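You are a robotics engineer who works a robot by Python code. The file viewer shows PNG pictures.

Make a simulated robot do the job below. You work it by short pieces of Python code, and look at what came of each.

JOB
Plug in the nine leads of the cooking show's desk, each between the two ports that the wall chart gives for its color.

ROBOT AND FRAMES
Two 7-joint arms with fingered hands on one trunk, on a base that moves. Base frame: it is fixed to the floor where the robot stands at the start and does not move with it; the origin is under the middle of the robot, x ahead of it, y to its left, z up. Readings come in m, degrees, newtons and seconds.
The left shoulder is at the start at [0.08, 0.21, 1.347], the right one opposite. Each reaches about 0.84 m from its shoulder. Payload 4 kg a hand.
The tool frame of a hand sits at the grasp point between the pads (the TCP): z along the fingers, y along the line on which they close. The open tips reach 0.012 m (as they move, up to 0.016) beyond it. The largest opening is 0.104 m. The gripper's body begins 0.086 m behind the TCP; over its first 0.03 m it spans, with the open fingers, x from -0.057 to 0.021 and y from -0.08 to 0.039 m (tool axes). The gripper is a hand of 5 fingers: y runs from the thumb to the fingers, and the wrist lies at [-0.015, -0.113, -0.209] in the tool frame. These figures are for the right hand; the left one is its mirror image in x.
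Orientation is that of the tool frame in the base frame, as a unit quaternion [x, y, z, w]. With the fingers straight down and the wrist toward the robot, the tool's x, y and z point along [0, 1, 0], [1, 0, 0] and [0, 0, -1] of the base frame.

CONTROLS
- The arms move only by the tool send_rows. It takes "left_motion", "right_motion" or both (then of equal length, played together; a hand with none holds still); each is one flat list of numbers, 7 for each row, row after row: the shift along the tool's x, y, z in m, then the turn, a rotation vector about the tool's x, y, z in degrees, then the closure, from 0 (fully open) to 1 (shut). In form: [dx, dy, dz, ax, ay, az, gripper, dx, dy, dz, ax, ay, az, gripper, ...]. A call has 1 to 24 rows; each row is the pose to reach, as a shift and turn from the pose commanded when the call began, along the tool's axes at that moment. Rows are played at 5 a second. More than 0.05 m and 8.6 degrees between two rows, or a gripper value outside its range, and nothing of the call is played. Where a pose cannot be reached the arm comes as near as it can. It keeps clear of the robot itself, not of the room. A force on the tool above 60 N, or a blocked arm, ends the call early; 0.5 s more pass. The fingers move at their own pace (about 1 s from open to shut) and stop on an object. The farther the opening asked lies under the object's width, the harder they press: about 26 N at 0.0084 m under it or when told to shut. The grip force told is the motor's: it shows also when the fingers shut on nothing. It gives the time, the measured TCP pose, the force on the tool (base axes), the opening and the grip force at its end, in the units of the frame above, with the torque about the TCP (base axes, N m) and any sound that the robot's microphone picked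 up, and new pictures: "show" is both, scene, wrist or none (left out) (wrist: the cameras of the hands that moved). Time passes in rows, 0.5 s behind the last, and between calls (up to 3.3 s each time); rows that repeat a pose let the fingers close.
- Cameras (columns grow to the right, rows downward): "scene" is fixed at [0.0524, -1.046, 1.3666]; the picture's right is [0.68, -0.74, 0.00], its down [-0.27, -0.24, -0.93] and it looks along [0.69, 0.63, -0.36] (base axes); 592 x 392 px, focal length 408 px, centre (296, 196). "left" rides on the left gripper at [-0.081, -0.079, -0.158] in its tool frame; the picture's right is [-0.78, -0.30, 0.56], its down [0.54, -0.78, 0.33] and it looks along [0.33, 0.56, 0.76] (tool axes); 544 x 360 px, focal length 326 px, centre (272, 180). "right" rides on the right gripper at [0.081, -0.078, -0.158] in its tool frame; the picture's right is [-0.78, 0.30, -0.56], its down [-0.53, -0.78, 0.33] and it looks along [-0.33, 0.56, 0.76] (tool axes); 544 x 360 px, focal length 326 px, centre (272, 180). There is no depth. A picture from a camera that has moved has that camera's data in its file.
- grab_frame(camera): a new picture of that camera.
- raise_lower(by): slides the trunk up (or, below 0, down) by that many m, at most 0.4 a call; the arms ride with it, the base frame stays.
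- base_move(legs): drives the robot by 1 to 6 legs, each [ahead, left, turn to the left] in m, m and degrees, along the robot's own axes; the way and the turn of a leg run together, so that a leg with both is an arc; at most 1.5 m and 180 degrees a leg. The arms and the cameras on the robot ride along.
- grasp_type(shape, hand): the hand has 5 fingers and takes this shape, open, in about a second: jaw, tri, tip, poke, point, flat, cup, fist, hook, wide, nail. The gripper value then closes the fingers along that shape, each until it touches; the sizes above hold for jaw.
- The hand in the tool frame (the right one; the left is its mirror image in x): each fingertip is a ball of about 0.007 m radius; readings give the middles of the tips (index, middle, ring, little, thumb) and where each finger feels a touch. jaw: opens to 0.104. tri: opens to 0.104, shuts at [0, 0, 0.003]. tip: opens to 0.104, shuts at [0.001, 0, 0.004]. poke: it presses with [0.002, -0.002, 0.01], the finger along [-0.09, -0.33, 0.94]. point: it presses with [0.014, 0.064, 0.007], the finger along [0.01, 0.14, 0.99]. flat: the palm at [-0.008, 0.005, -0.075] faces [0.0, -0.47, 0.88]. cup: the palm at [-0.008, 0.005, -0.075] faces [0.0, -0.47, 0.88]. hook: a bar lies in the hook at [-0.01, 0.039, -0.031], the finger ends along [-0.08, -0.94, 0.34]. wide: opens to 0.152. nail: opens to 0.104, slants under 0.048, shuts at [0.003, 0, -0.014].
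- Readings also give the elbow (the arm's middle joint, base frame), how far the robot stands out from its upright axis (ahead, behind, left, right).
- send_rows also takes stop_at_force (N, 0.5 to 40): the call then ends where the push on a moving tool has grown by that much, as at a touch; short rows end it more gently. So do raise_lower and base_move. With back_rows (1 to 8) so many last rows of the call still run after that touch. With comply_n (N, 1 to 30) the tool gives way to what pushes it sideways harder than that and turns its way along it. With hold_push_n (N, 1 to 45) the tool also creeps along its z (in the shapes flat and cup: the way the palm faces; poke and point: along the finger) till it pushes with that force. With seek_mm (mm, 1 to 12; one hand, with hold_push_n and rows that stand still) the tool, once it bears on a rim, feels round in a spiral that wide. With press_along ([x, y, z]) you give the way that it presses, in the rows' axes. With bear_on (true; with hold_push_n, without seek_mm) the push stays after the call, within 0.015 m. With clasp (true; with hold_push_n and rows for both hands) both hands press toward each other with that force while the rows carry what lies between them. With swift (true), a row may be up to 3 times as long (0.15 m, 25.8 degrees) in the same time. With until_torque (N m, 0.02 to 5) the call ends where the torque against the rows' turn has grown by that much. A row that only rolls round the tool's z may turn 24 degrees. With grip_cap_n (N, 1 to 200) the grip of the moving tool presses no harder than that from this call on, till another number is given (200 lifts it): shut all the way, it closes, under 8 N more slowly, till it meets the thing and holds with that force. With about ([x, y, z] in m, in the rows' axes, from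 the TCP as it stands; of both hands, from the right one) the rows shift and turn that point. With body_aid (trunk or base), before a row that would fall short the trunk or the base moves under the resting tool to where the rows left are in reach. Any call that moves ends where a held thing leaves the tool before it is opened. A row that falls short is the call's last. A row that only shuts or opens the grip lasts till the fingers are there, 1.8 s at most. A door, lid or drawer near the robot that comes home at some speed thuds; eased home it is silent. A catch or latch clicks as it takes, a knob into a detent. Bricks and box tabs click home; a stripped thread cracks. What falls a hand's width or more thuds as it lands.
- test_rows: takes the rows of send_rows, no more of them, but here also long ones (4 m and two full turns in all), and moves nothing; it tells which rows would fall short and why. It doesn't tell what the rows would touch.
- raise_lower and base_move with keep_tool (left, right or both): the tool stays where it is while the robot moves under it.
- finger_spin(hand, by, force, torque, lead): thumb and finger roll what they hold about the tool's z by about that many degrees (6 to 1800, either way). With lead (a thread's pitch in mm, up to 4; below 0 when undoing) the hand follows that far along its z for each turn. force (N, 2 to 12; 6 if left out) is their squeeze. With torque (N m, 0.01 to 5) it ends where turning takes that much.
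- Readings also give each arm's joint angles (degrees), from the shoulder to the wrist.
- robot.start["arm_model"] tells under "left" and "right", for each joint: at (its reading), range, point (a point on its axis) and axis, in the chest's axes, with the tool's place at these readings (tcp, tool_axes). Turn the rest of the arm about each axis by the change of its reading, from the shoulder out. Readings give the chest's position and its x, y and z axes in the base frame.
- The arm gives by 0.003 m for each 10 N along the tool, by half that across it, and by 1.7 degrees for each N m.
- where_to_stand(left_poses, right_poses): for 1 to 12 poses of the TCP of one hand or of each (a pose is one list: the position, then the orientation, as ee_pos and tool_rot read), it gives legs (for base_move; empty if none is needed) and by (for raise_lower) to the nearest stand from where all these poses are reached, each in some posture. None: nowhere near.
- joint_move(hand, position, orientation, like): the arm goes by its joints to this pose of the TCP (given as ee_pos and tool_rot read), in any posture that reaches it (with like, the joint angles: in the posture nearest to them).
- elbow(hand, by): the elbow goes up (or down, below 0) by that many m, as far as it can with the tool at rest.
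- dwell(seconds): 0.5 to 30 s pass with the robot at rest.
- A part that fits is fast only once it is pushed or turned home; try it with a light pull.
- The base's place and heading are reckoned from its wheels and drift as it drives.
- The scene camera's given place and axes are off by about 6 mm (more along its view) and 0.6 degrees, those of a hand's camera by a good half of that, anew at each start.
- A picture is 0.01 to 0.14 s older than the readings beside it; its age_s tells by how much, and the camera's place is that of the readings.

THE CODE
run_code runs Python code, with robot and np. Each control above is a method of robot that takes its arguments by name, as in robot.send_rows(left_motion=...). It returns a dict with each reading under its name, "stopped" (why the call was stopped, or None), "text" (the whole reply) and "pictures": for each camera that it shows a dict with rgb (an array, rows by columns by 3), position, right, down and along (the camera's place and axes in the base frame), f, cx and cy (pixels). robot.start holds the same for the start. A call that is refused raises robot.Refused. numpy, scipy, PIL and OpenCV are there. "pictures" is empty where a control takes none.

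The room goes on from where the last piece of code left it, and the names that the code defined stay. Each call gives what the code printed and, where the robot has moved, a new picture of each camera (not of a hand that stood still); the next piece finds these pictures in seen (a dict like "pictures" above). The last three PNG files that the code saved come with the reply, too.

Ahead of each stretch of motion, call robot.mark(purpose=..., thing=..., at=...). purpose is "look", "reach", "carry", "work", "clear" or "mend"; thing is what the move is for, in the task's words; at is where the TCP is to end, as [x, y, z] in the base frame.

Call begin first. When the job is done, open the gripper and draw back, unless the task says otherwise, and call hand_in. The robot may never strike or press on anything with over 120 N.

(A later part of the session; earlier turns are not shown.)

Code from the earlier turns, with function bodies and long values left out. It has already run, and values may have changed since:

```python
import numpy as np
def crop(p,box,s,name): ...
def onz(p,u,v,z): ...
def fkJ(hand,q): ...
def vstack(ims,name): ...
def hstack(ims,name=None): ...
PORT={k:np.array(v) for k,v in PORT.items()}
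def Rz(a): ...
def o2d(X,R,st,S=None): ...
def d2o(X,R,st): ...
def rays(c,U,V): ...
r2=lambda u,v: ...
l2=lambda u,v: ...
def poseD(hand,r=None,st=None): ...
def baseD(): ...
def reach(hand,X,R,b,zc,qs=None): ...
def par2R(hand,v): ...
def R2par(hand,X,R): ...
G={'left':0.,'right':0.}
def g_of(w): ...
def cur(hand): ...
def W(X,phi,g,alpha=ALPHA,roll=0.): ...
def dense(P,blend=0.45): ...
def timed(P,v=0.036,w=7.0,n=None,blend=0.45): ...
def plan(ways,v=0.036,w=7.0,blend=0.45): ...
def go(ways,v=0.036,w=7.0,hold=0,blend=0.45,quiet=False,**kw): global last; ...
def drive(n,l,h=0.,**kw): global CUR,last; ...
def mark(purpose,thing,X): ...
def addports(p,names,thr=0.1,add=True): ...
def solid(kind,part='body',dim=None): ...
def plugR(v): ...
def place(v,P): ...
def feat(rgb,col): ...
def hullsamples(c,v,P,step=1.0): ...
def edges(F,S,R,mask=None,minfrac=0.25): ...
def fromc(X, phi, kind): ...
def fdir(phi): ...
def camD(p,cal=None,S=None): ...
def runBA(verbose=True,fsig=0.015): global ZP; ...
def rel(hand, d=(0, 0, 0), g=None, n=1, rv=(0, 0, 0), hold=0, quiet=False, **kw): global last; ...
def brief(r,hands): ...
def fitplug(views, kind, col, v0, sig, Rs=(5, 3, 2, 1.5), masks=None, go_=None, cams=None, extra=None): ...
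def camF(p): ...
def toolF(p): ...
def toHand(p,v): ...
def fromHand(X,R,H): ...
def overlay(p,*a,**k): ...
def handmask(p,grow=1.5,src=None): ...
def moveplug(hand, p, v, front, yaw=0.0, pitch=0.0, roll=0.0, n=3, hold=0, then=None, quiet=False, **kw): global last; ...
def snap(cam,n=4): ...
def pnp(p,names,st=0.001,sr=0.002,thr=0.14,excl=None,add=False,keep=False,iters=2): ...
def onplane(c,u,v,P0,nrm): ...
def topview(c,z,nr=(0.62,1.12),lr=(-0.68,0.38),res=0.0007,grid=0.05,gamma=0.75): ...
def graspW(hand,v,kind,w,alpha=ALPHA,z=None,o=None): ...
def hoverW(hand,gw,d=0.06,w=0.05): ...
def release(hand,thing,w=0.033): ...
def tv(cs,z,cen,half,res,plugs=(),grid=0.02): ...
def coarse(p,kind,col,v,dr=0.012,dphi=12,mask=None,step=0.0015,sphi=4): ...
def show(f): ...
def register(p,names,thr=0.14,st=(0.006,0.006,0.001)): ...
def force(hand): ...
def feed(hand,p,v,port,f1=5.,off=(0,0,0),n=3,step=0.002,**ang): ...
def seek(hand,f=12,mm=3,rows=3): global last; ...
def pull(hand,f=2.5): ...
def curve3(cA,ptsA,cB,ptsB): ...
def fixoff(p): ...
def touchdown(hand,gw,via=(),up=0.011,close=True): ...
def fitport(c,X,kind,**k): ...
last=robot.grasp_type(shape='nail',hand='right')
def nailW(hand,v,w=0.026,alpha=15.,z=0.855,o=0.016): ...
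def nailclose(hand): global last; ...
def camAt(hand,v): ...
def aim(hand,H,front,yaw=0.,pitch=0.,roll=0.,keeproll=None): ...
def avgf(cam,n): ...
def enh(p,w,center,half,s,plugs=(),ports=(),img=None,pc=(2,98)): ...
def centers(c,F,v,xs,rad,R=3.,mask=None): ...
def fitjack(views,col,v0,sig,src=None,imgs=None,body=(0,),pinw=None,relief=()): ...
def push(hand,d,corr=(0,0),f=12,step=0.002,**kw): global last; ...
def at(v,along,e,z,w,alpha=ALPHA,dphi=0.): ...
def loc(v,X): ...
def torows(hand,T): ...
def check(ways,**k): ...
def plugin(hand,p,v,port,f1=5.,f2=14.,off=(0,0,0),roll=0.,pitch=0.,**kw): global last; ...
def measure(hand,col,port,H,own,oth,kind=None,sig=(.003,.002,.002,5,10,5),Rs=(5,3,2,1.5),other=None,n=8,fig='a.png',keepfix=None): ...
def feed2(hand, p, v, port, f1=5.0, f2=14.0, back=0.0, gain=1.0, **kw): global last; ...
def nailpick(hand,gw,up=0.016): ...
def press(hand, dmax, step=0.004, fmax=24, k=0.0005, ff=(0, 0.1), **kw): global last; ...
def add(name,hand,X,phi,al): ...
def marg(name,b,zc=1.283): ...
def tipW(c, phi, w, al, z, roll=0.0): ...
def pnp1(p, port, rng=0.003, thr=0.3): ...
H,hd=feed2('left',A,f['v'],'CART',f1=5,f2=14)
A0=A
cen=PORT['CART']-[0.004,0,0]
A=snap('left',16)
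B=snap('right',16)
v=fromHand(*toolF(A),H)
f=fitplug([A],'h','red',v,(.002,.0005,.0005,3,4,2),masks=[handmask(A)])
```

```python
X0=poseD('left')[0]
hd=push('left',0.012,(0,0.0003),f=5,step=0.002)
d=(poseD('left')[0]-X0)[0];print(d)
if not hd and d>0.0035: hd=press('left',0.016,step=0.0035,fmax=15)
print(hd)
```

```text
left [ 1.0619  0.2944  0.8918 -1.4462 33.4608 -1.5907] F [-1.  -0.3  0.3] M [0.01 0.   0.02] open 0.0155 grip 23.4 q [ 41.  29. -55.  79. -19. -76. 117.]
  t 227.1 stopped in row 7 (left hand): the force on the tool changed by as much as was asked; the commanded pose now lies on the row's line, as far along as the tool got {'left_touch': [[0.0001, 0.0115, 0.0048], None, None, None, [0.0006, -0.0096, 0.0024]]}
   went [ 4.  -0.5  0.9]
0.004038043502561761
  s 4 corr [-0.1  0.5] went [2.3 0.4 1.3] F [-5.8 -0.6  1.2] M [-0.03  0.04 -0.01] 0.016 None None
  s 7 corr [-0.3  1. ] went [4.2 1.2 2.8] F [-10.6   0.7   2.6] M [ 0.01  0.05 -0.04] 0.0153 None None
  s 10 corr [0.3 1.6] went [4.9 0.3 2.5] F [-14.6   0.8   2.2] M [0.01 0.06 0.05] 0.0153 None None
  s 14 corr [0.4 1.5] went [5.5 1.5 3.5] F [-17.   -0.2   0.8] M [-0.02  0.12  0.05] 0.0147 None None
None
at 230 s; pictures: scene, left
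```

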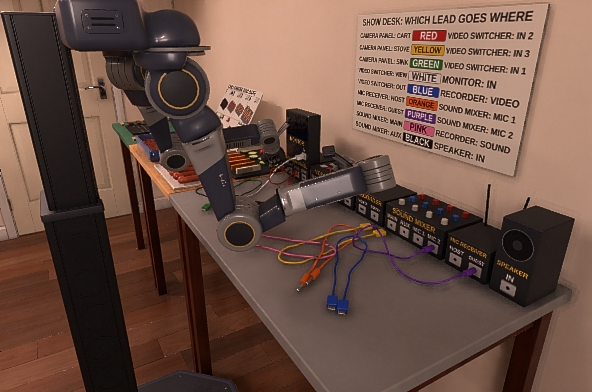

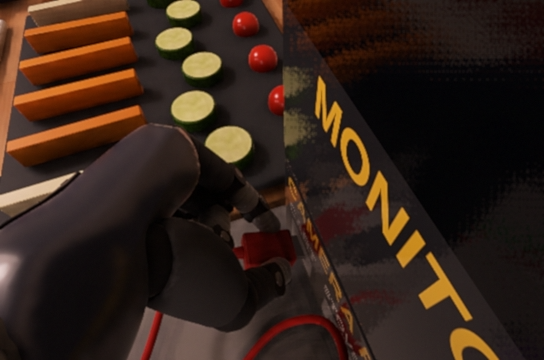

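```python
A=snap('left',16);B=snap('right',16);A['fix']=(np.array([0.0015,-0.002,0]),np.eye(3));pnp(B,['IN1','SINK','STOVE'],thr=0.16)
v=fromHand(*toolF(A),H);v[0]-=0.004;v[3]-=6;v[4]-=5
f=fitplug([A,B],'h','red',v,(.003,.001,.001,6,8,3),masks=[handmask(A),handmask(B,1,A)]);show(f);print(np.round(v,4),np.round((place(f['v'],np.array([.009,0,0]))-PORT['CART'])*1e3,1))
cen2=cen-[0.01,0,0]
hstack([enh(A,[.5,.4,.1],cen2,(45,40),9),enh(A,[.5,.4,.1],cen2,(45,40),9,plugs=[('h',f['v'])],ports=['CART'])],'a.png')
hstack([overlay(B,[],center=cen2,half=(22,18),s=18,gamma=0.55),overlay(B,[('h',f['v'])],center=cen2,half=(22,18),s=18,ports=['CART'],gamma=0.55)],'b.png');crop(B,(100,0,340,200),5,'c.png')
print(last['left_touch'],last['left_fingertips'])
```

```text
pnp right [('IN1', 0.1), ('SINK', 0.07)] dropped [('STOVE', 0.23)] fix [ 0.3 -0.2  0. ] [ 0.   -0.02 -0.05] res [0.08 0.08]
[  1.0816   0.2919   0.8883  -8.1326 -12.0194  -1.9841] med 0.18 n 80 bias [-0.83  0.07] sd [0.1 0.3 0.9] [0.8 2.2 2.4]
[ 1.0829  0.293   0.8907 -4.7424 -6.4143 -1.1783] [ 5.3 -2.4  2.2]
[[-0.0006, 0.0111, 0.0035], None, None, None, [0.0028, -0.0097, 0.0014]] [[0.0001, 0.015, 0.0041], [0.0075, -0.002, -0.0591], [0.0253, -0.0039, -0.0651], [0.0367, -0.0048, -0.0708], [0.004, -0.0138, 0.0019]]
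at 230 s; pictures: a.png, b.png, c.png
```

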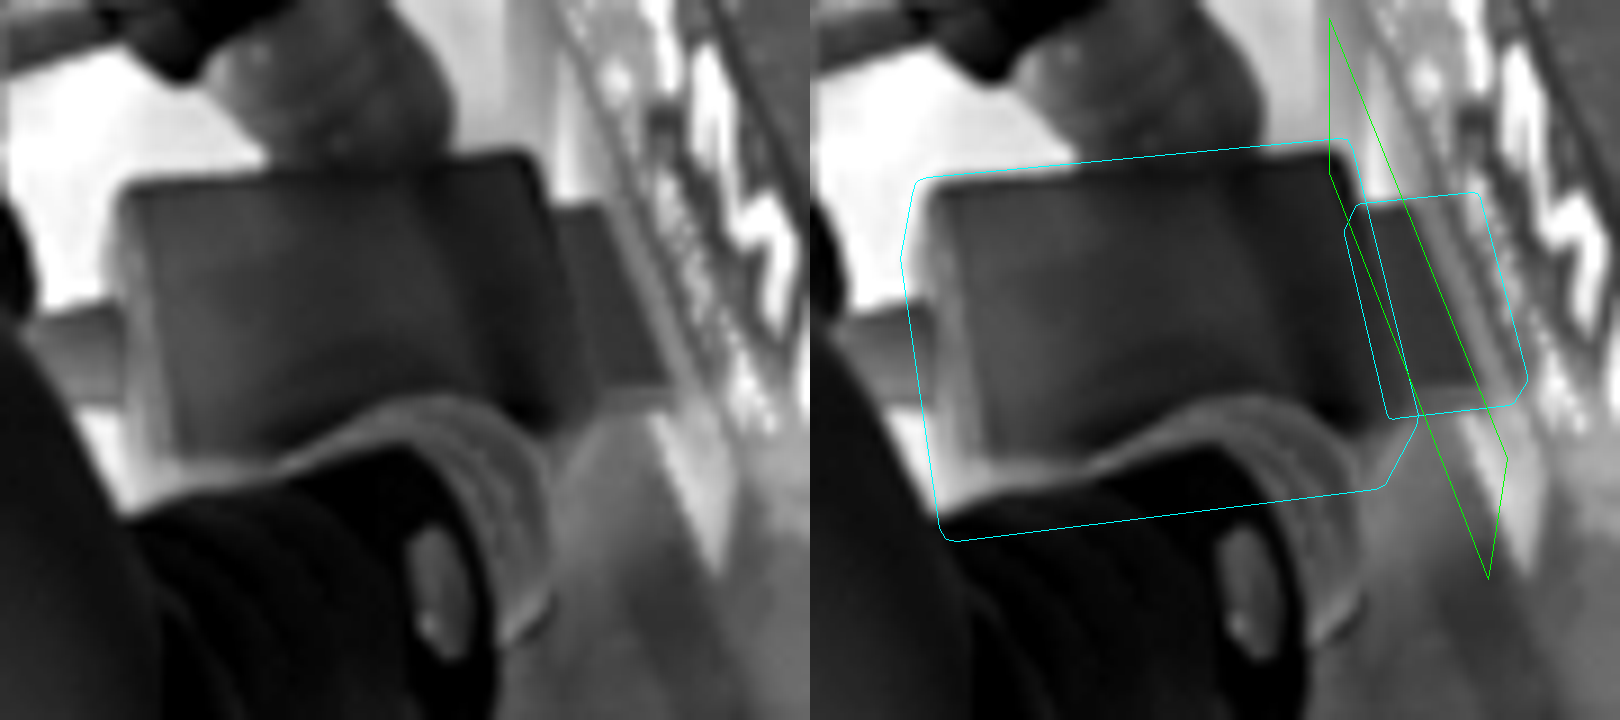

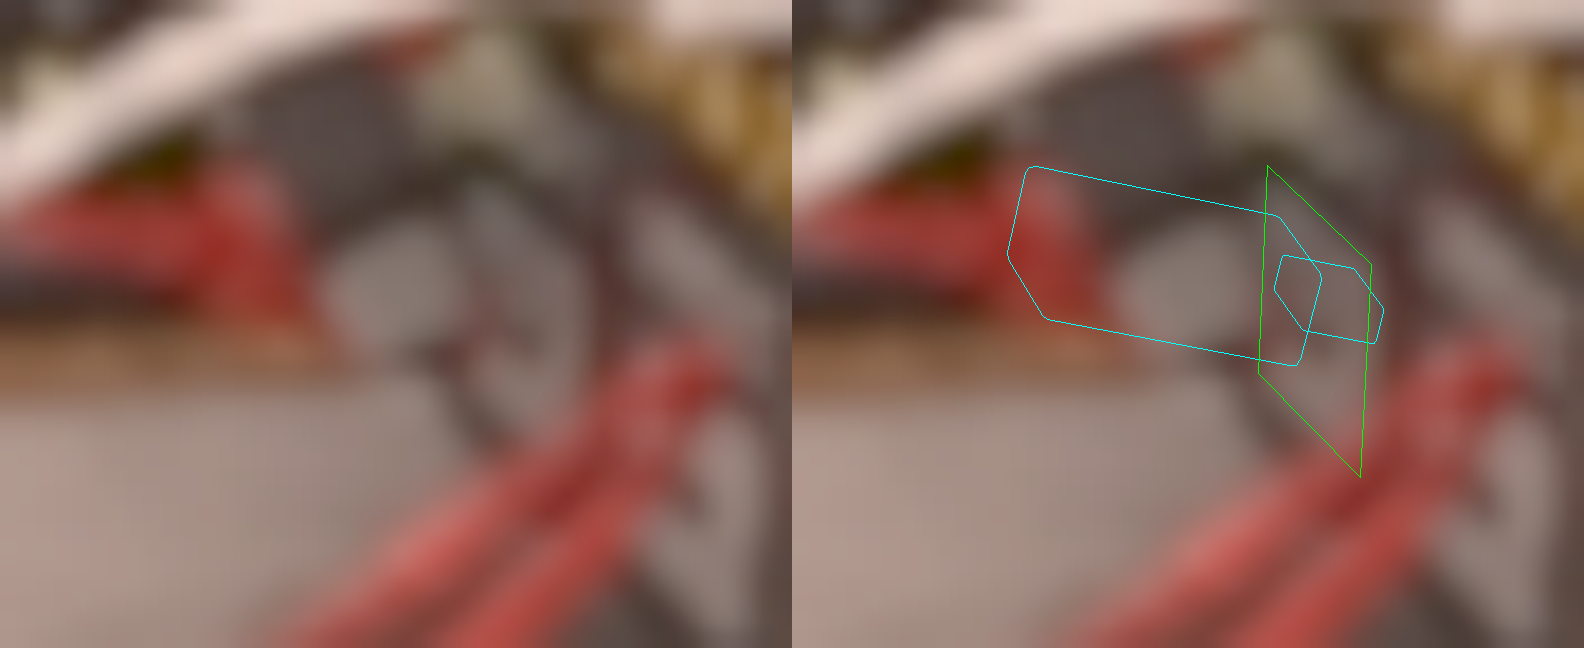

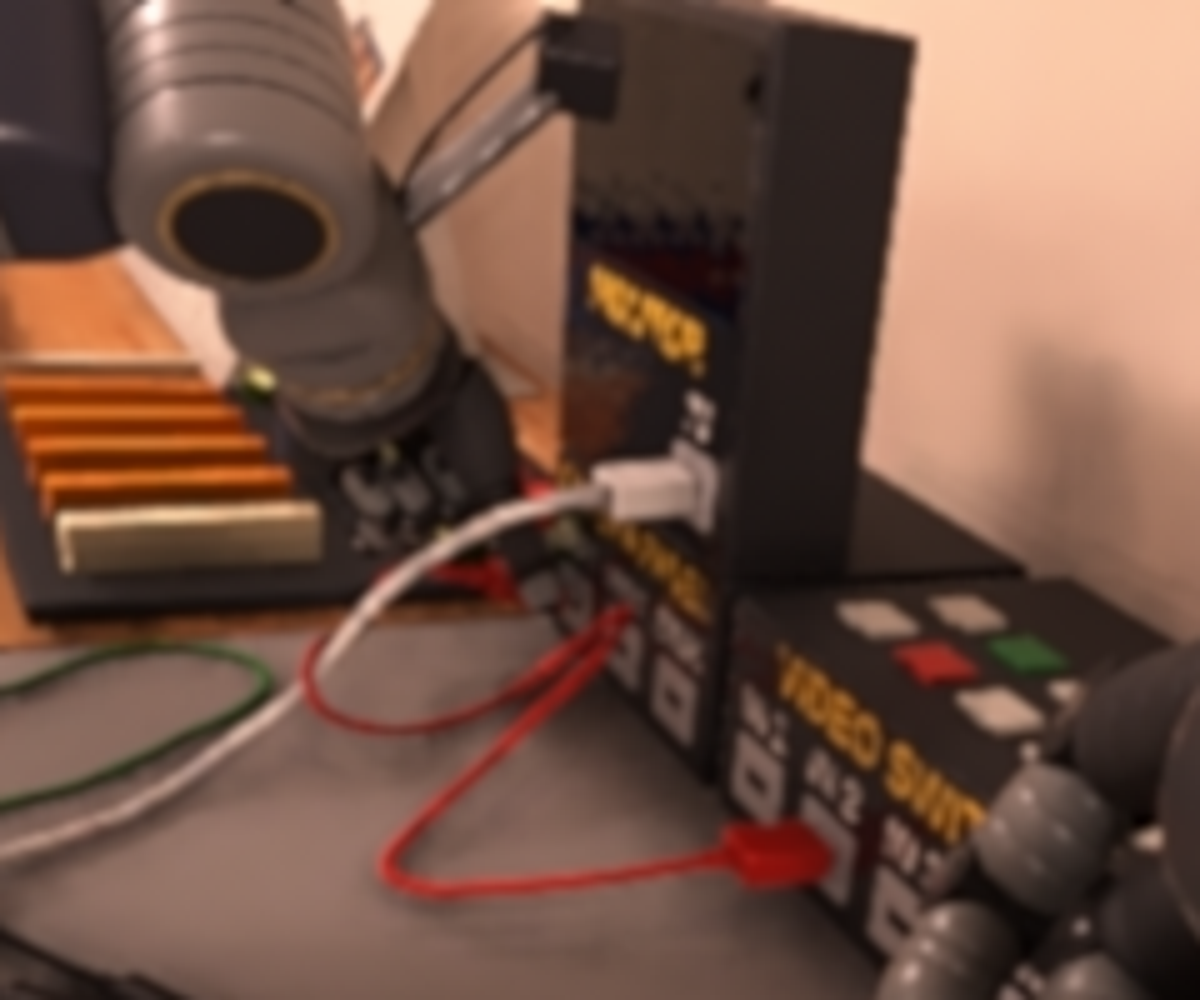

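```python
H=toHand(A,f['v'])
rel('left',(-0.0095,-0.001,-0.005),n=3,hold=1)
def lookL(port,H,col,fix0,oth=['IN1','SINK','STOVE'],dv=(0,0,0,0,0,0),sig=(.003,.001,.001,6,8,3),w=[.5,.4,.1]):
    A=snap('left',16);B=snap('right',16);A['fix']=fix0;pnp(B,oth,thr=0.16)
    v=fromHand(*toolF(A),H)+dv
    f=fitplug([A,B],'h',col,v,sig,masks=[handmask(A),handmask(B,1,A)]);show(f);print(np.round(v,4),np.round((place(f['v'],np.array([.009,0,0]))-PORT[port])*1e3,1))
    cen2=PORT[port]-[0.014,0,0]
    hstack([enh(A,w,cen2,(45,40),9),enh(A,w,cen2,(45,40),9,plugs=[('h',f['v'])],ports=[port])],'a.png')
    hstack([overlay(B,[],center=cen2,half=(22,18),s=18,gamma=0.55),overlay(B,[('h',f['v'])],center=cen2,half=(22,18),s=18,ports=[port],gamma=0.55)],'b.png')
    return A,B,f
A,B,f=lookL('CART',H,'red',(np.array([0.0005,-0.002,0]),np.eye(3)),dv=(0,0,0,4,6,0))
```

```text
left [ 1.065   0.2956  0.8933 -1.2008 33.342  -1.5662] F [-4.4  0.9  2.3] M [-0.02  0.    0.01] open 0.0147 grip 25.9 q [ 40.  30. -55.  77. -19. -76. 117.]
  t 230.9  {'left_touch': [[0.0001, 0.011, 0.0035], None, None, None, [0.0032, -0.009, 0.0013]]}
pnp right [('IN1', 0.1), ('SINK', 0.07)] dropped [('STOVE', 0.22)] fix [0.3 0.  0.4] [ 0.03 -0.04 -0.03] res [0.07 0.03]
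[ 1.0792  0.2935  0.8849 -8.2232 -5.2707 -1.4135] med 0.13 n 97 bias [-0.64  0.25] sd [0.1 0.3 0.7] [0.6 1.7 2.4]
[ 1.0778  0.2934  0.8845 -4.2163 -5.5178 -1.6486] [ 3.  -0.8 -0.1]
at 231 s; pictures: scene, a.png, b.png
```

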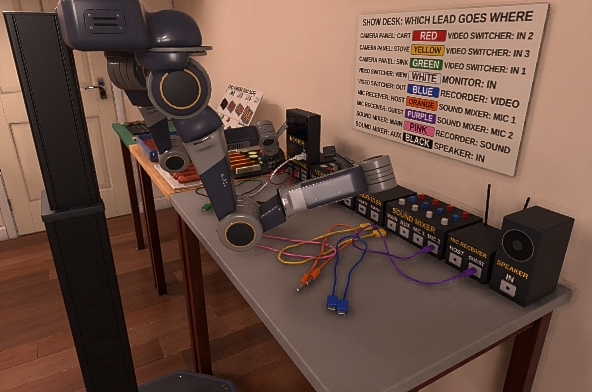

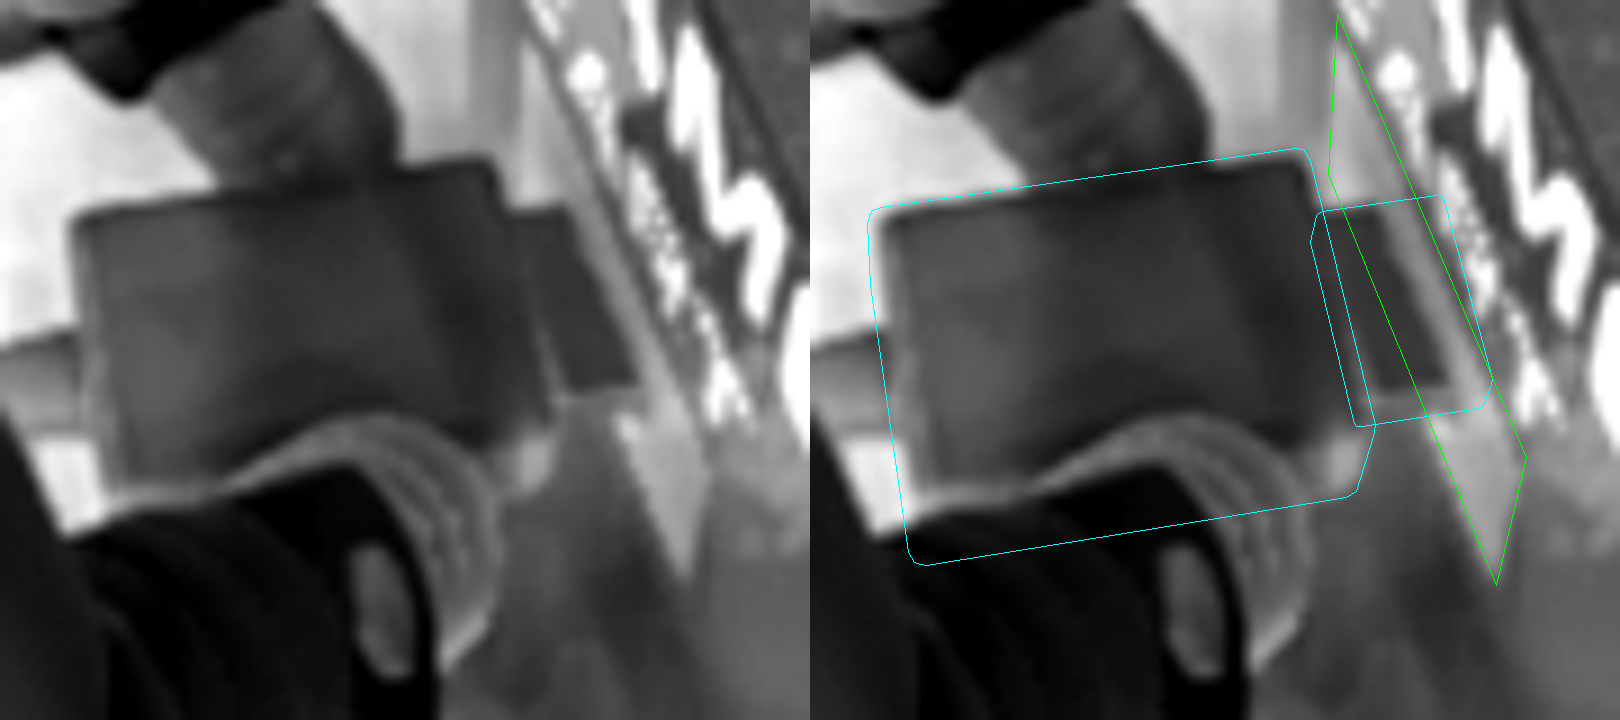

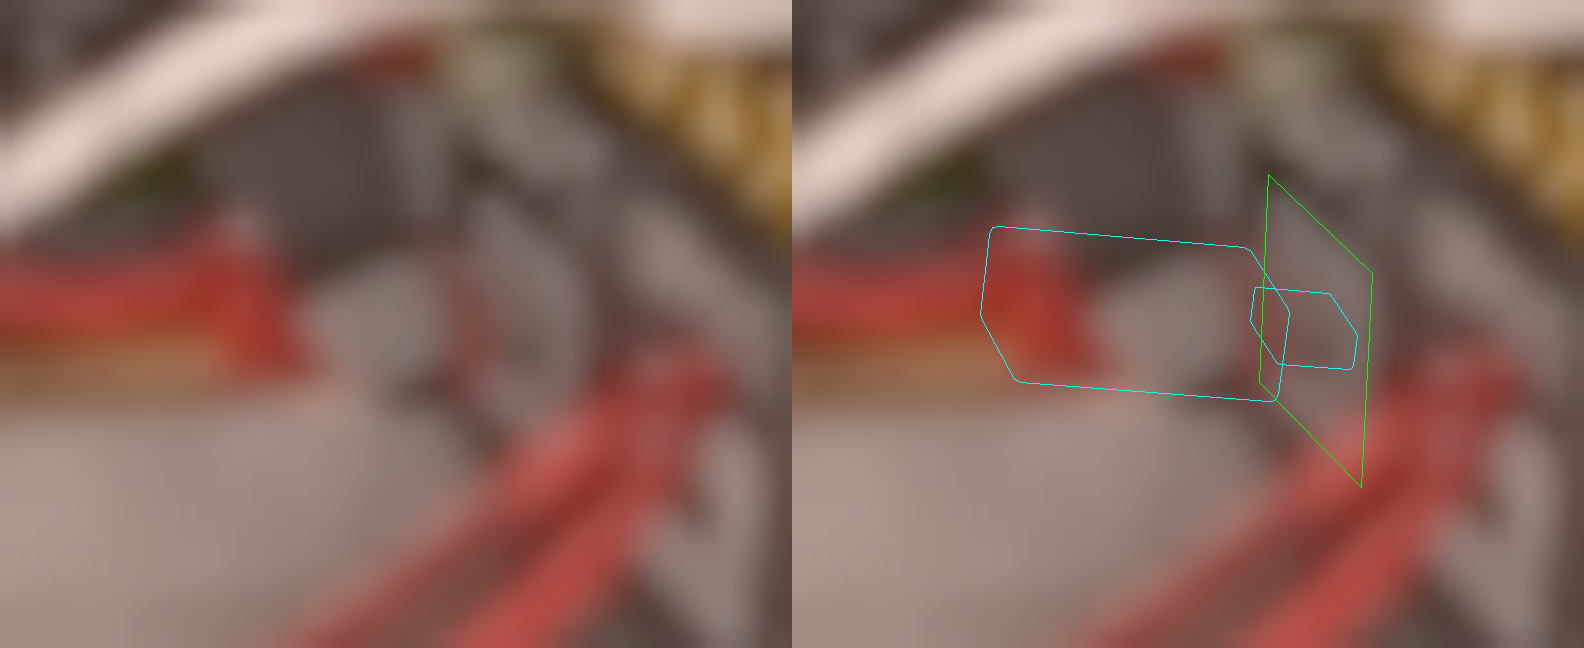

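```python
v=f['v'].copy();d=0.0075;piv=place(v,np.array([d,0,0]));print(piv)
H=moveplug('left',A,v,piv-[d+0.0005,0,0],yaw=1.0,pitch=0.,roll=0,n=4,hold=1)
A,B,f=lookL('CART',H,'red',(np.array([0.0005,-0.002,0]),np.eye(3)))
print(camF(A)['position'],last.get('heard'))
```

```text
[1.0865 0.2925 0.8842]
left [ 1.0647  0.2926  0.8902  7.3668 38.7659 -0.8904] F [-3.3  0.9  2.4] M [-0.03 -0.01  0.02] open 0.0147 grip 26.0 q [ 35.  29. -54.  75. -26. -79. 131.]
  t 232.0  {'left_touch': [[-0.0004, 0.011, 0.0039], None, None, None, [0.0017, -0.0092, 0.0011]]}
pnp right [('IN1', 0.11), ('SINK', 0.08)] dropped [('STOVE', 0.24)] fix [0.3 0.1 0.4] [ 0.04 -0.04 -0.02] res [0.05 0.02]
[ 1.0782  0.2916  0.8845  1.6958 -1.0251 -0.5086] med 0.17 n 93 bias [-0.68 -0.1 ] sd [0.1 0.3 0.8] [0.7 1.8 2.4]
[1.0778 0.2912 0.8848 0.6248 0.082  0.0337] [ 2.2 -1.2  0.2]
[1.0407 0.2141 1.0665] None
at 232 s; pictures: scene, left, a.png, b.png
```

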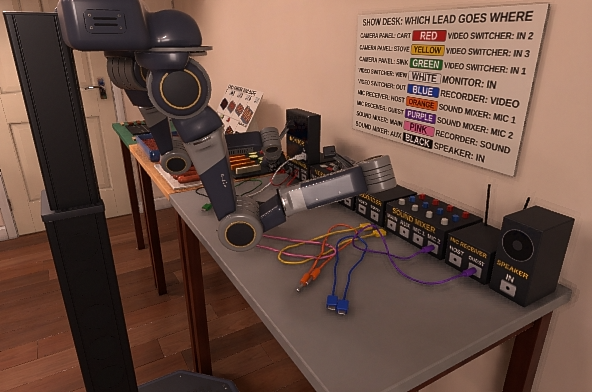

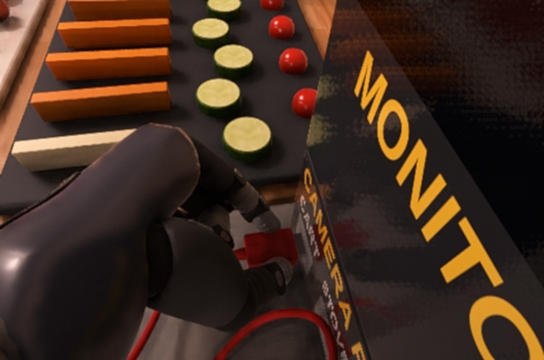

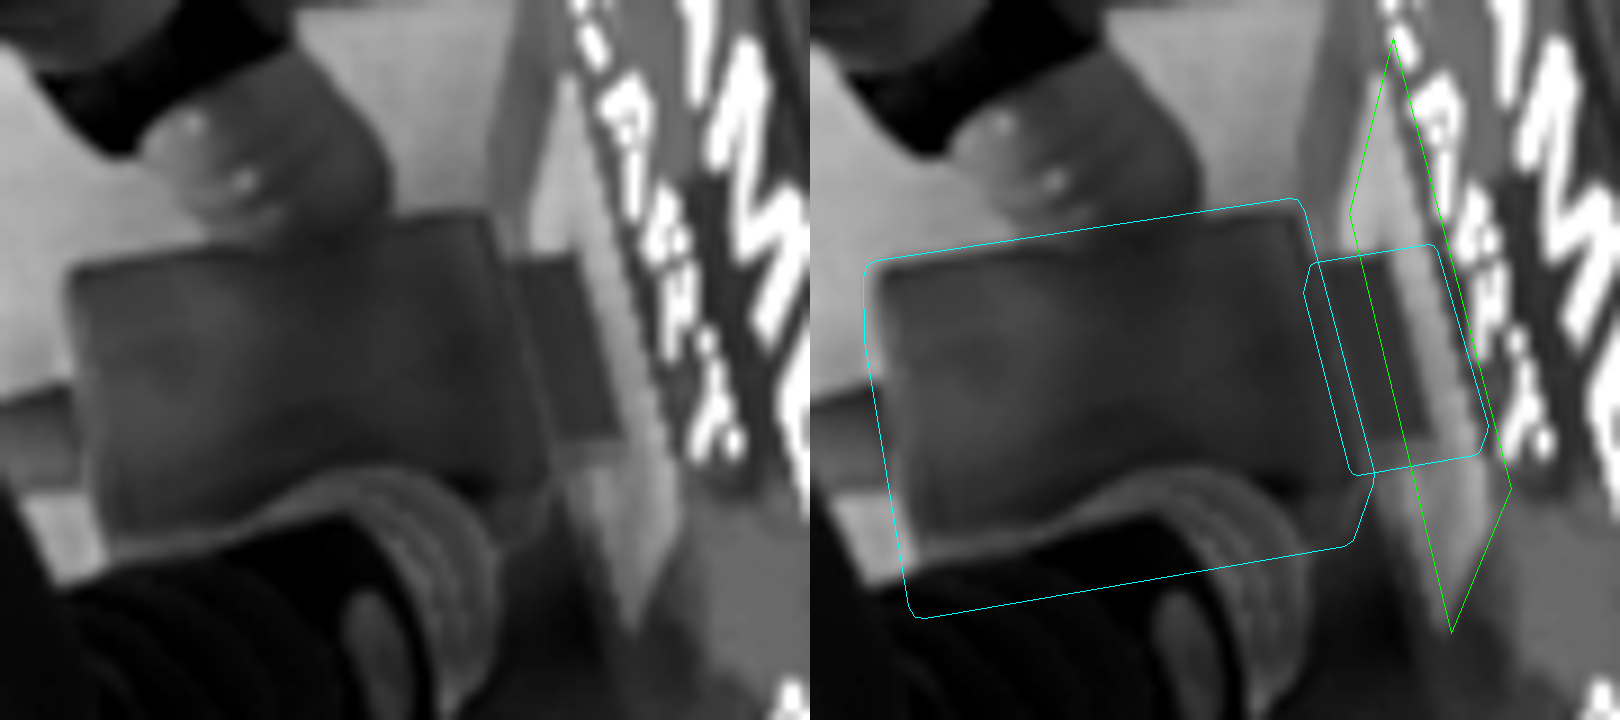

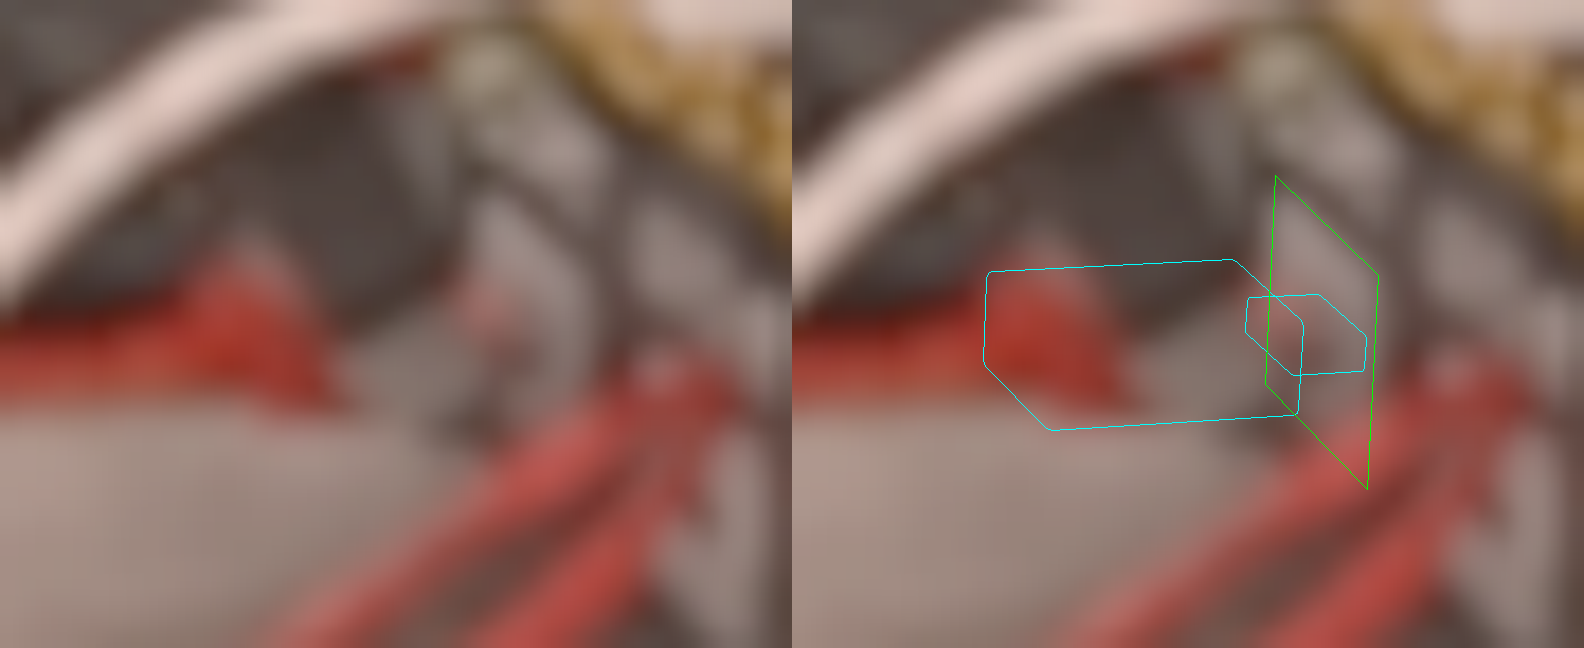

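```python
hd=push('left',0.014,(0.0003,0.0008),f=12);print(hd)
```

```text
left [ 1.0681  0.2928  0.8902  7.8426 38.6203 -0.946 ] F [-4.2  1.9  2.5] M [ 0.02 -0.05  0.02] open 0.0146 grip 25.9 q [ 34.  30. -53.  74. -26. -79. 131.]
  t 233.9 stopped in row 7 (left hand): the force on the tool changed by as much as was asked; the commanded pose now lies on the row's line, as far along as the tool got {'left_touch': [[0.0002, 0.0111, 0.004], None, None, None, [0.0034, -0.009, 0.002]]}
   went [3.4 0.2 0. ]
None
at 234 s; pictures: scene, left
```

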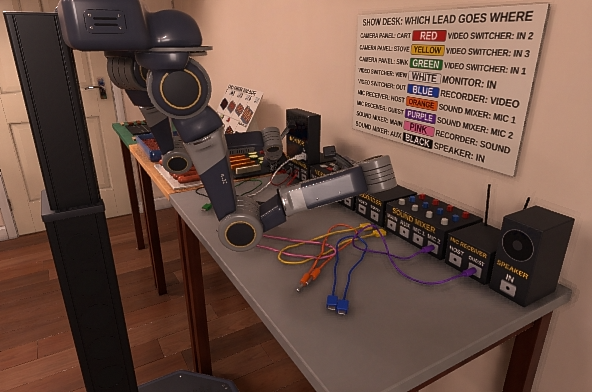

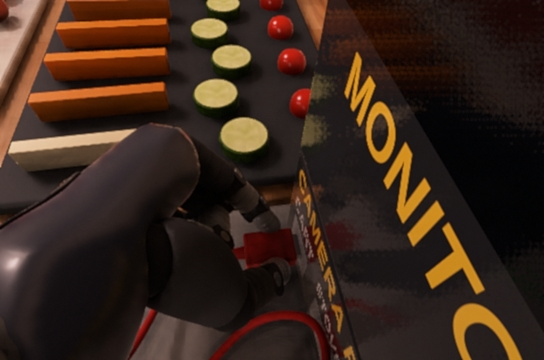

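```python
H=toHand(A,f['v'])
A,B,f=lookL('CART',H,'red',(np.array([0.001,-0.002,0]),np.eye(3)),dv=(-0.001,0,0,-2,0,0))
print(toHand(A,f['v'])[0],H[0],last['left_fingertips'])
```

```text
pnp right [('IN1', 0.1), ('SINK', 0.07)] dropped [('STOVE', 0.26)] fix [ 0.4 -0.   0.4] [ 0.03 -0.04 -0.03] res [0.07 0.03]
[ 1.0821  0.2927  0.8847 -0.5655  0.8643 -0.7986] med 0.15 n 94 bias [-0.63  0.04] sd [0.1 0.3 0.7] [0.6 1.6 2.5]
[ 1.0817  0.293   0.8846 -0.0209 -1.1574 -0.5563] [ 6.1 -0.4  0.6]
[-0.0059  0.      0.0125] [-0.0064  0.0002  0.0129] [[0.0001, 0.015, 0.0041], [0.0075, -0.002, -0.0591], [0.0253, -0.0039, -0.0651], [0.0367, -0.0048, -0.0708], [0.004, -0.0143, 0.0024]]
at 234 s; pictures: a.png, b.png
```

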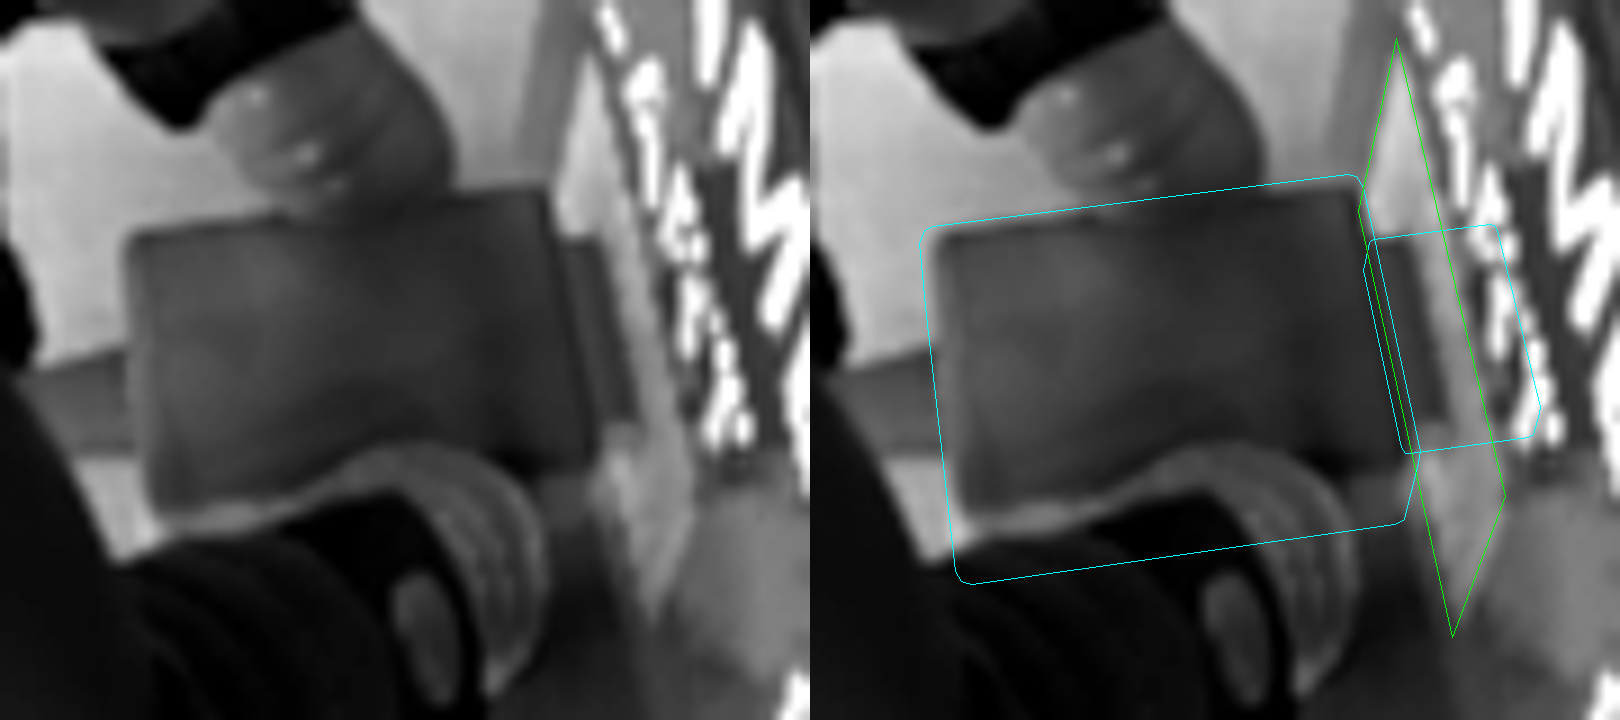

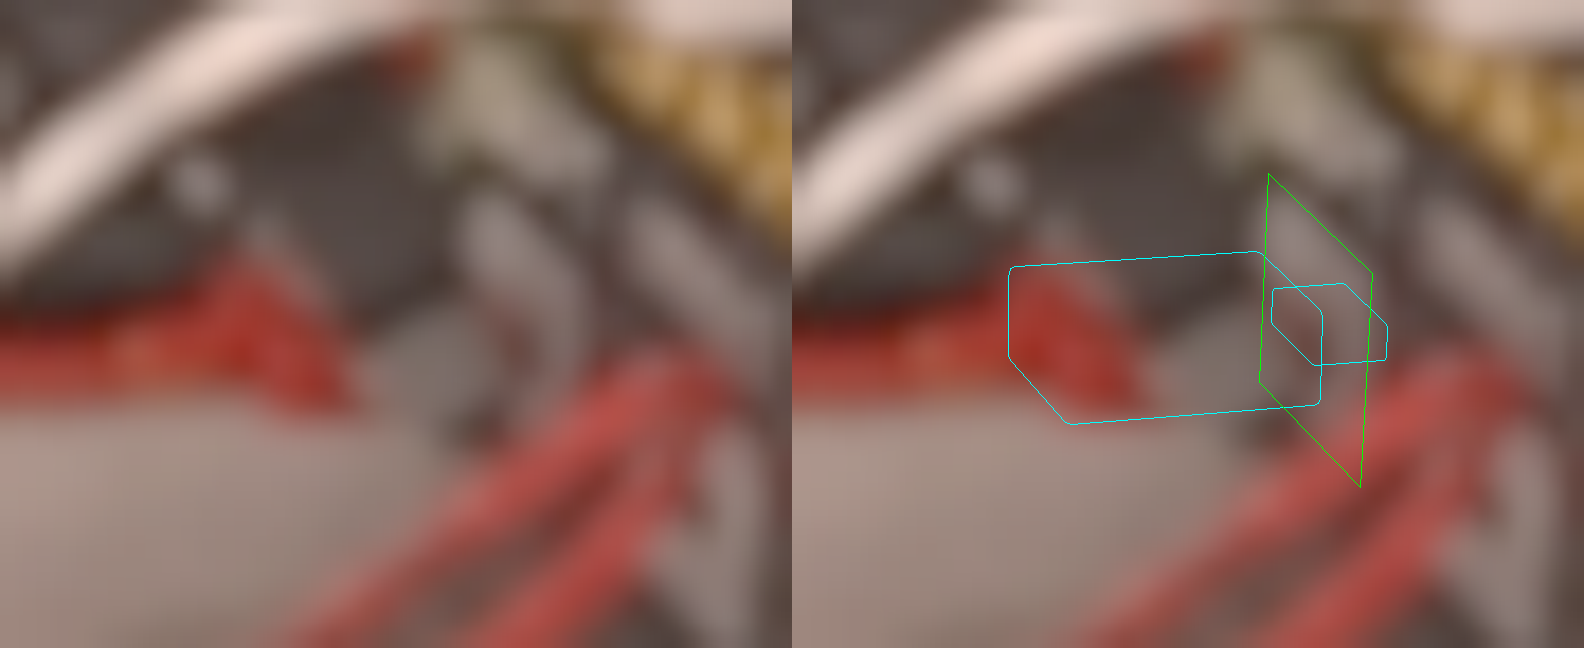

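```python
hd=press('left',0.012,step=0.004,fmax=16,k=0.0004,ff=(0,0));print(hd)
```

```text
s 4 corr [0.7 1. ] went [ 1.3 -0.8  0.3] F [-9.9  1.5  2.6] M [-0.06  0.04  0.01] 0.0147 None None
  s 8 corr [0.6 1. ] went [ 5.6 -1.   1.1] F [-15.6  -1.2   0.7] M [-0.06  0.05  0.05] 0.0146 snap None
snap
at 235 s; pictures: scene, left
```

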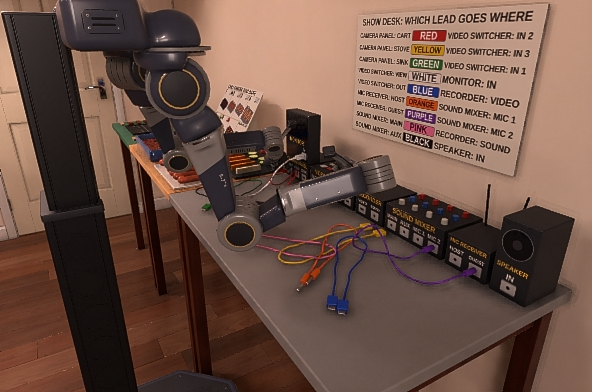

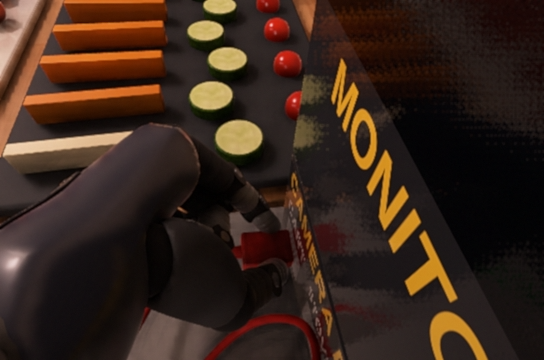

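```python
ok=pull('left');print(ok)
if ok:
    release('left','red lead plug in CART',0.033);brief(last,['left'])
L49=snap('left',8);R49=snap('right',8);L49['fix']=(np.array([0.001,-0.002,0]),np.eye(3));pnp(R49,['IN1','SINK','STOVE'],thr=0.16)
crop(L49,(0,0,544,360),2.5,'a.png');crop(R49,(60,40,300,240),5,'b.png')
```

```text
pull from -15.6 to [ 0.2  0.2 -1.6] moved mm -4.9 stopped None
True
left [ 1.0692  0.2927  0.8911  7.3647 39.1269 -0.859 ] F [ 0.7  0.6 -0.1] M [0.03 0.01 0.01] open 0.0329 grip 0.0 q [ 35.  29. -53.  74. -26. -78. 131.]
  t 238.4  {'left_mean force': [0.41, -0.18, -0.69], 'right_mean force': [0.07, -0.15, -0.01]}
pnp right [('IN1', 0.1), ('SINK', 0.07)] dropped [('STOVE', 'out')] fix [ 0.5 -0.4 -0.2] [-0.05 -0.01 -0.06] res [0.09 0.06]
at 238 s; pictures: scene, left, a.png, b.png
```

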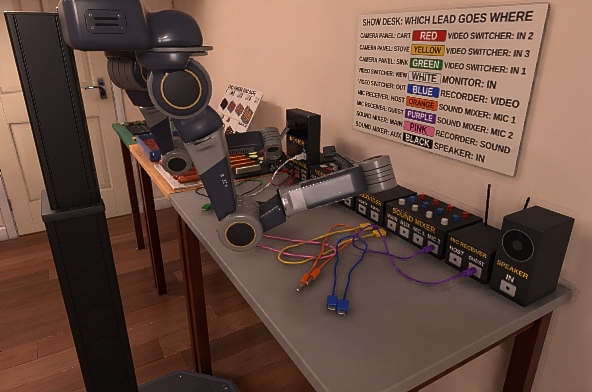

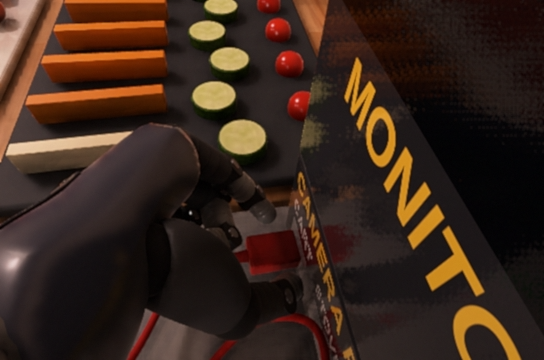

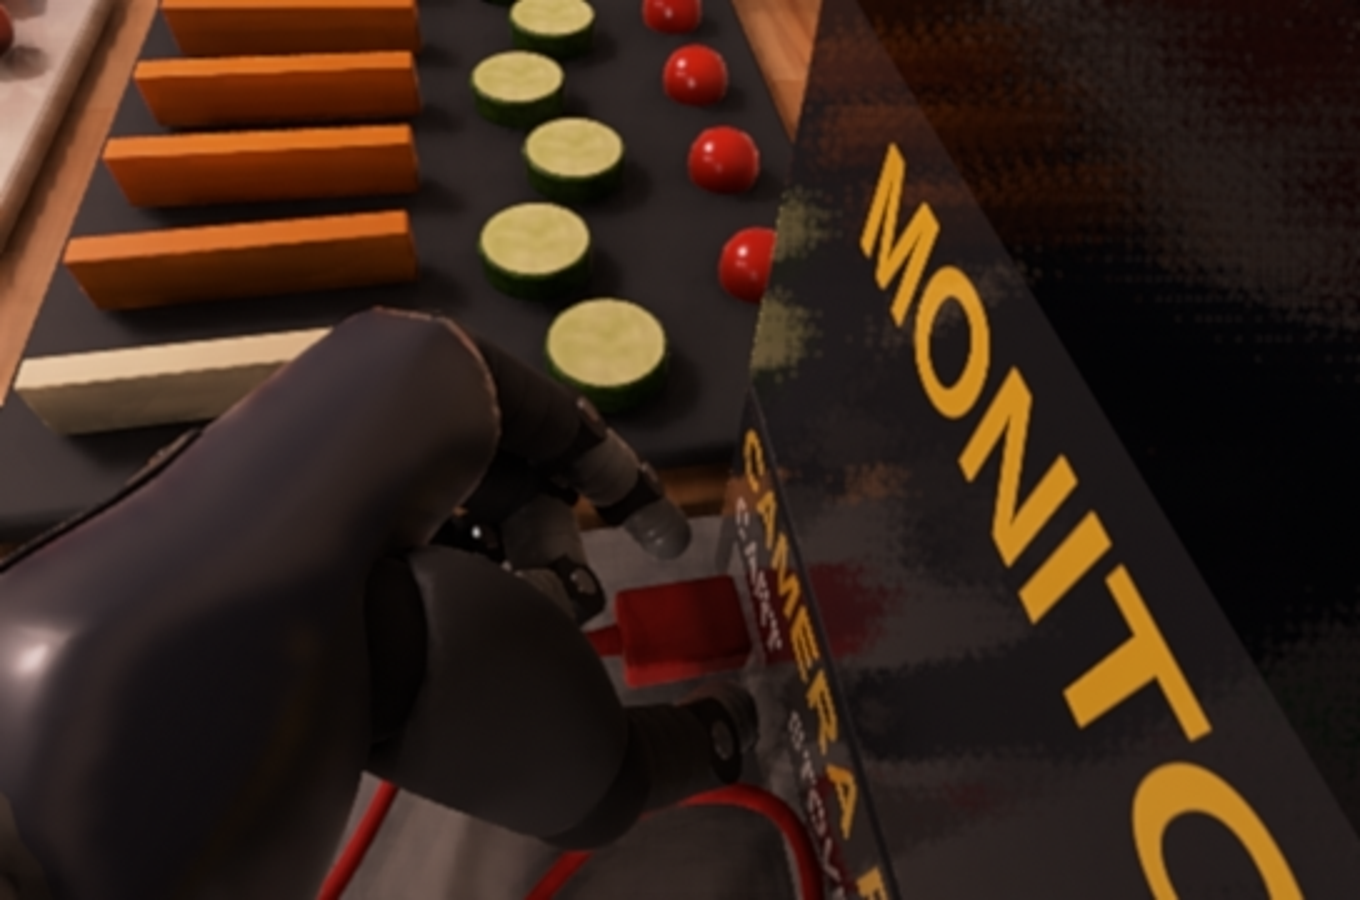

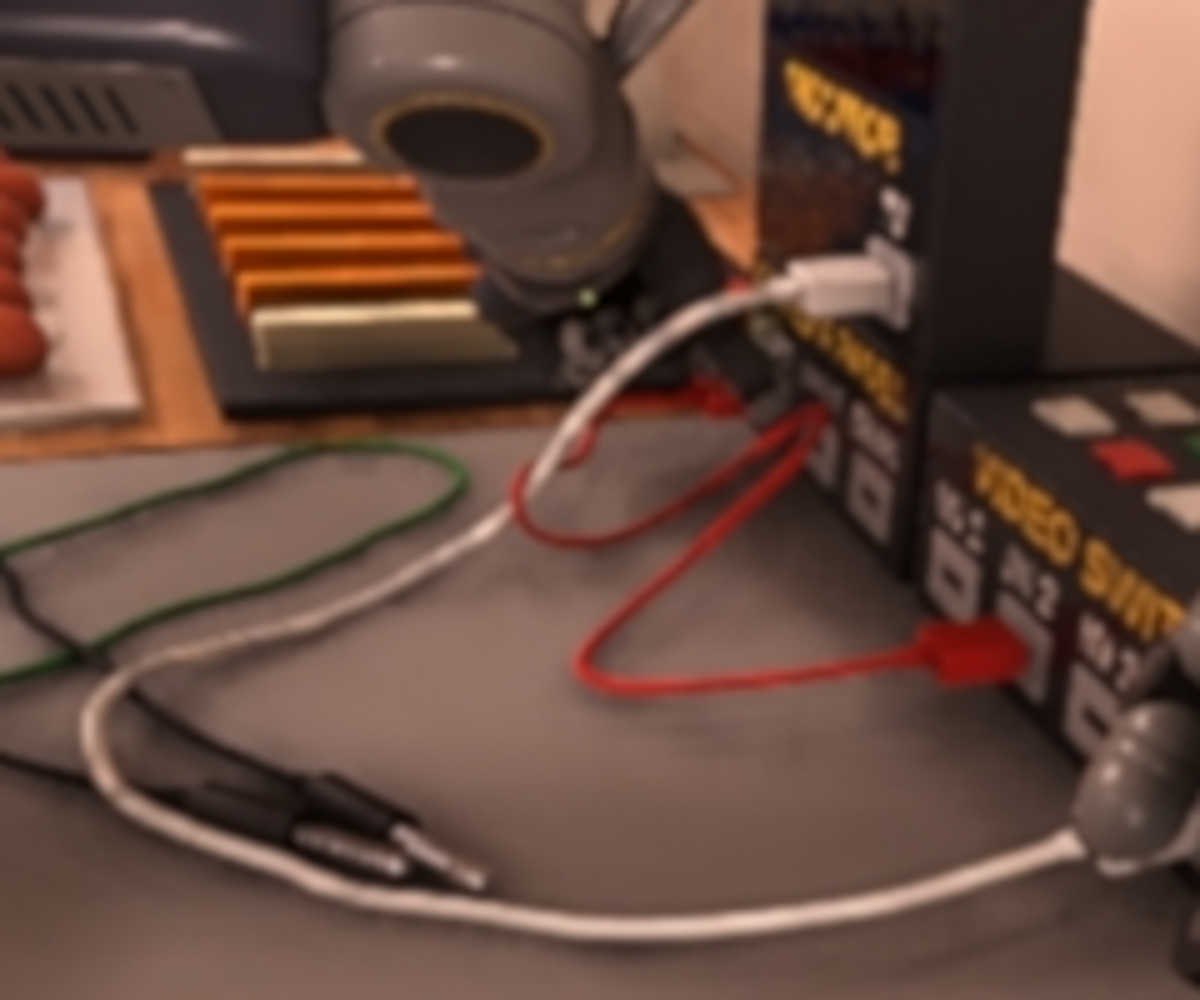

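```python
cR=camF(R49);cL=camF(L49)
for nm,(u,v) in dict(a=(198,120),b=(180,124),c=(172,132),d=(163,138),e=(174,148),f=(200,135),apex=(224,122),g=(176,172),white=(163,138)).items():
    print(nm,[np.round(onz(cR,u,v,z)[:2],3).tolist() for z in (0.863,0.875,0.89,0.905,0.92)])
for nm,(u,v) in dict(s1=(140,340),s2=(222,350),apex=(295,317),s3=(325,350)).items():
    print(nm,[np.round(onz(cL,u,v,z)[:2],3).tolist() for z in (0.863,0.875,0.89,0.905,0.92)])
```

```text
a [[1.07, 0.347], [1.059, 0.317], [1.046, 0.28], [1.034, 0.244], [1.021, 0.207]]
b [[1.026, 0.331], [1.017, 0.302], [1.007, 0.267], [0.997, 0.231], [0.986, 0.195]]
c [[0.999, 0.294], [0.992, 0.267], [0.983, 0.233], [0.974, 0.199], [0.965, 0.165]]
d [[0.976, 0.27], [0.97, 0.244], [0.962, 0.211], [0.955, 0.179], [0.947, 0.147]]
e [[0.984, 0.224], [0.977, 0.2], [0.969, 0.17], [0.961, 0.14], [0.953, 0.11]]
f [[1.047, 0.269], [1.038, 0.243], [1.026, 0.211], [1.015, 0.178], [1.003, 0.146]]
apex [[1.122, 0.326], [1.109, 0.297], [1.093, 0.262], [1.078, 0.226], [1.062, 0.19]]
g [[0.964, 0.14], [0.958, 0.12], [0.951, 0.095], [0.944, 0.07], [0.937, 0.045]]
white [[0.976, 0.27], [0.97, 0.244], [0.962, 0.211], [0.955, 0.179], [0.947, 0.147]]
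s1 [[0.99, 0.26], [0.993, 0.258], [0.998, 0.254], [1.002, 0.251], [1.006, 0.248]]
s2 [[1.035, 0.248], [1.035, 0.246], [1.036, 0.244], [1.037, 0.241], [1.038, 0.239]]
apex [[1.079, 0.258], [1.077, 0.256], [1.074, 0.253], [1.072, 0.249], [1.069, 0.246]]
s3 [[1.092, 0.238], [1.089, 0.237], [1.086, 0.235], [1.082, 0.234], [1.079, 0.232]]
at 238 s; pictures: none, as the robot has not moved
```

```python
c0=cur('left');g=G['left']
w1=W([1.03,0.288,0.889],5,g,31);w2=W([0.985,0.28,0.881],0,g,20);w3=W([0.845,0.255,0.880],-15,g,18)
mark('clear','red lead slack away from STOVE and SINK',w3)
if check({'left':[w1,w2,w3]}): go({'left':[w1,w2,w3]},v=0.016)
L50=snap('left',6);R50=snap('right',6);pnp(R50,['IN1','SINK','STOVE'],thr=0.16)
crop(L50,(0,0,544,360),2.5,'a.png');crop(R50,(0,40,300,260),4.5,'b.png')
```

```text
9 rows: ['every row is in reach']
left [  0.8476   0.2554   0.8835 -14.9726  17.9398  -0.3241] F [0.7 0.9 0.5] M [-0.01  0.03 -0.01] open 0.0337 grip 0.0 q [ 58. -23. -42. 117. -38. -65.  64.]
  t 242.8  
pnp right [('IN1', 0.1), ('SINK', 0.08)] dropped [('STOVE', 0.23)] fix [ 0.5 -0.4 -0.1] [-0.05 -0.02 -0.05] res [0.14 0.11]
at 243 s; pictures: scene, left, a.png, b.png
```

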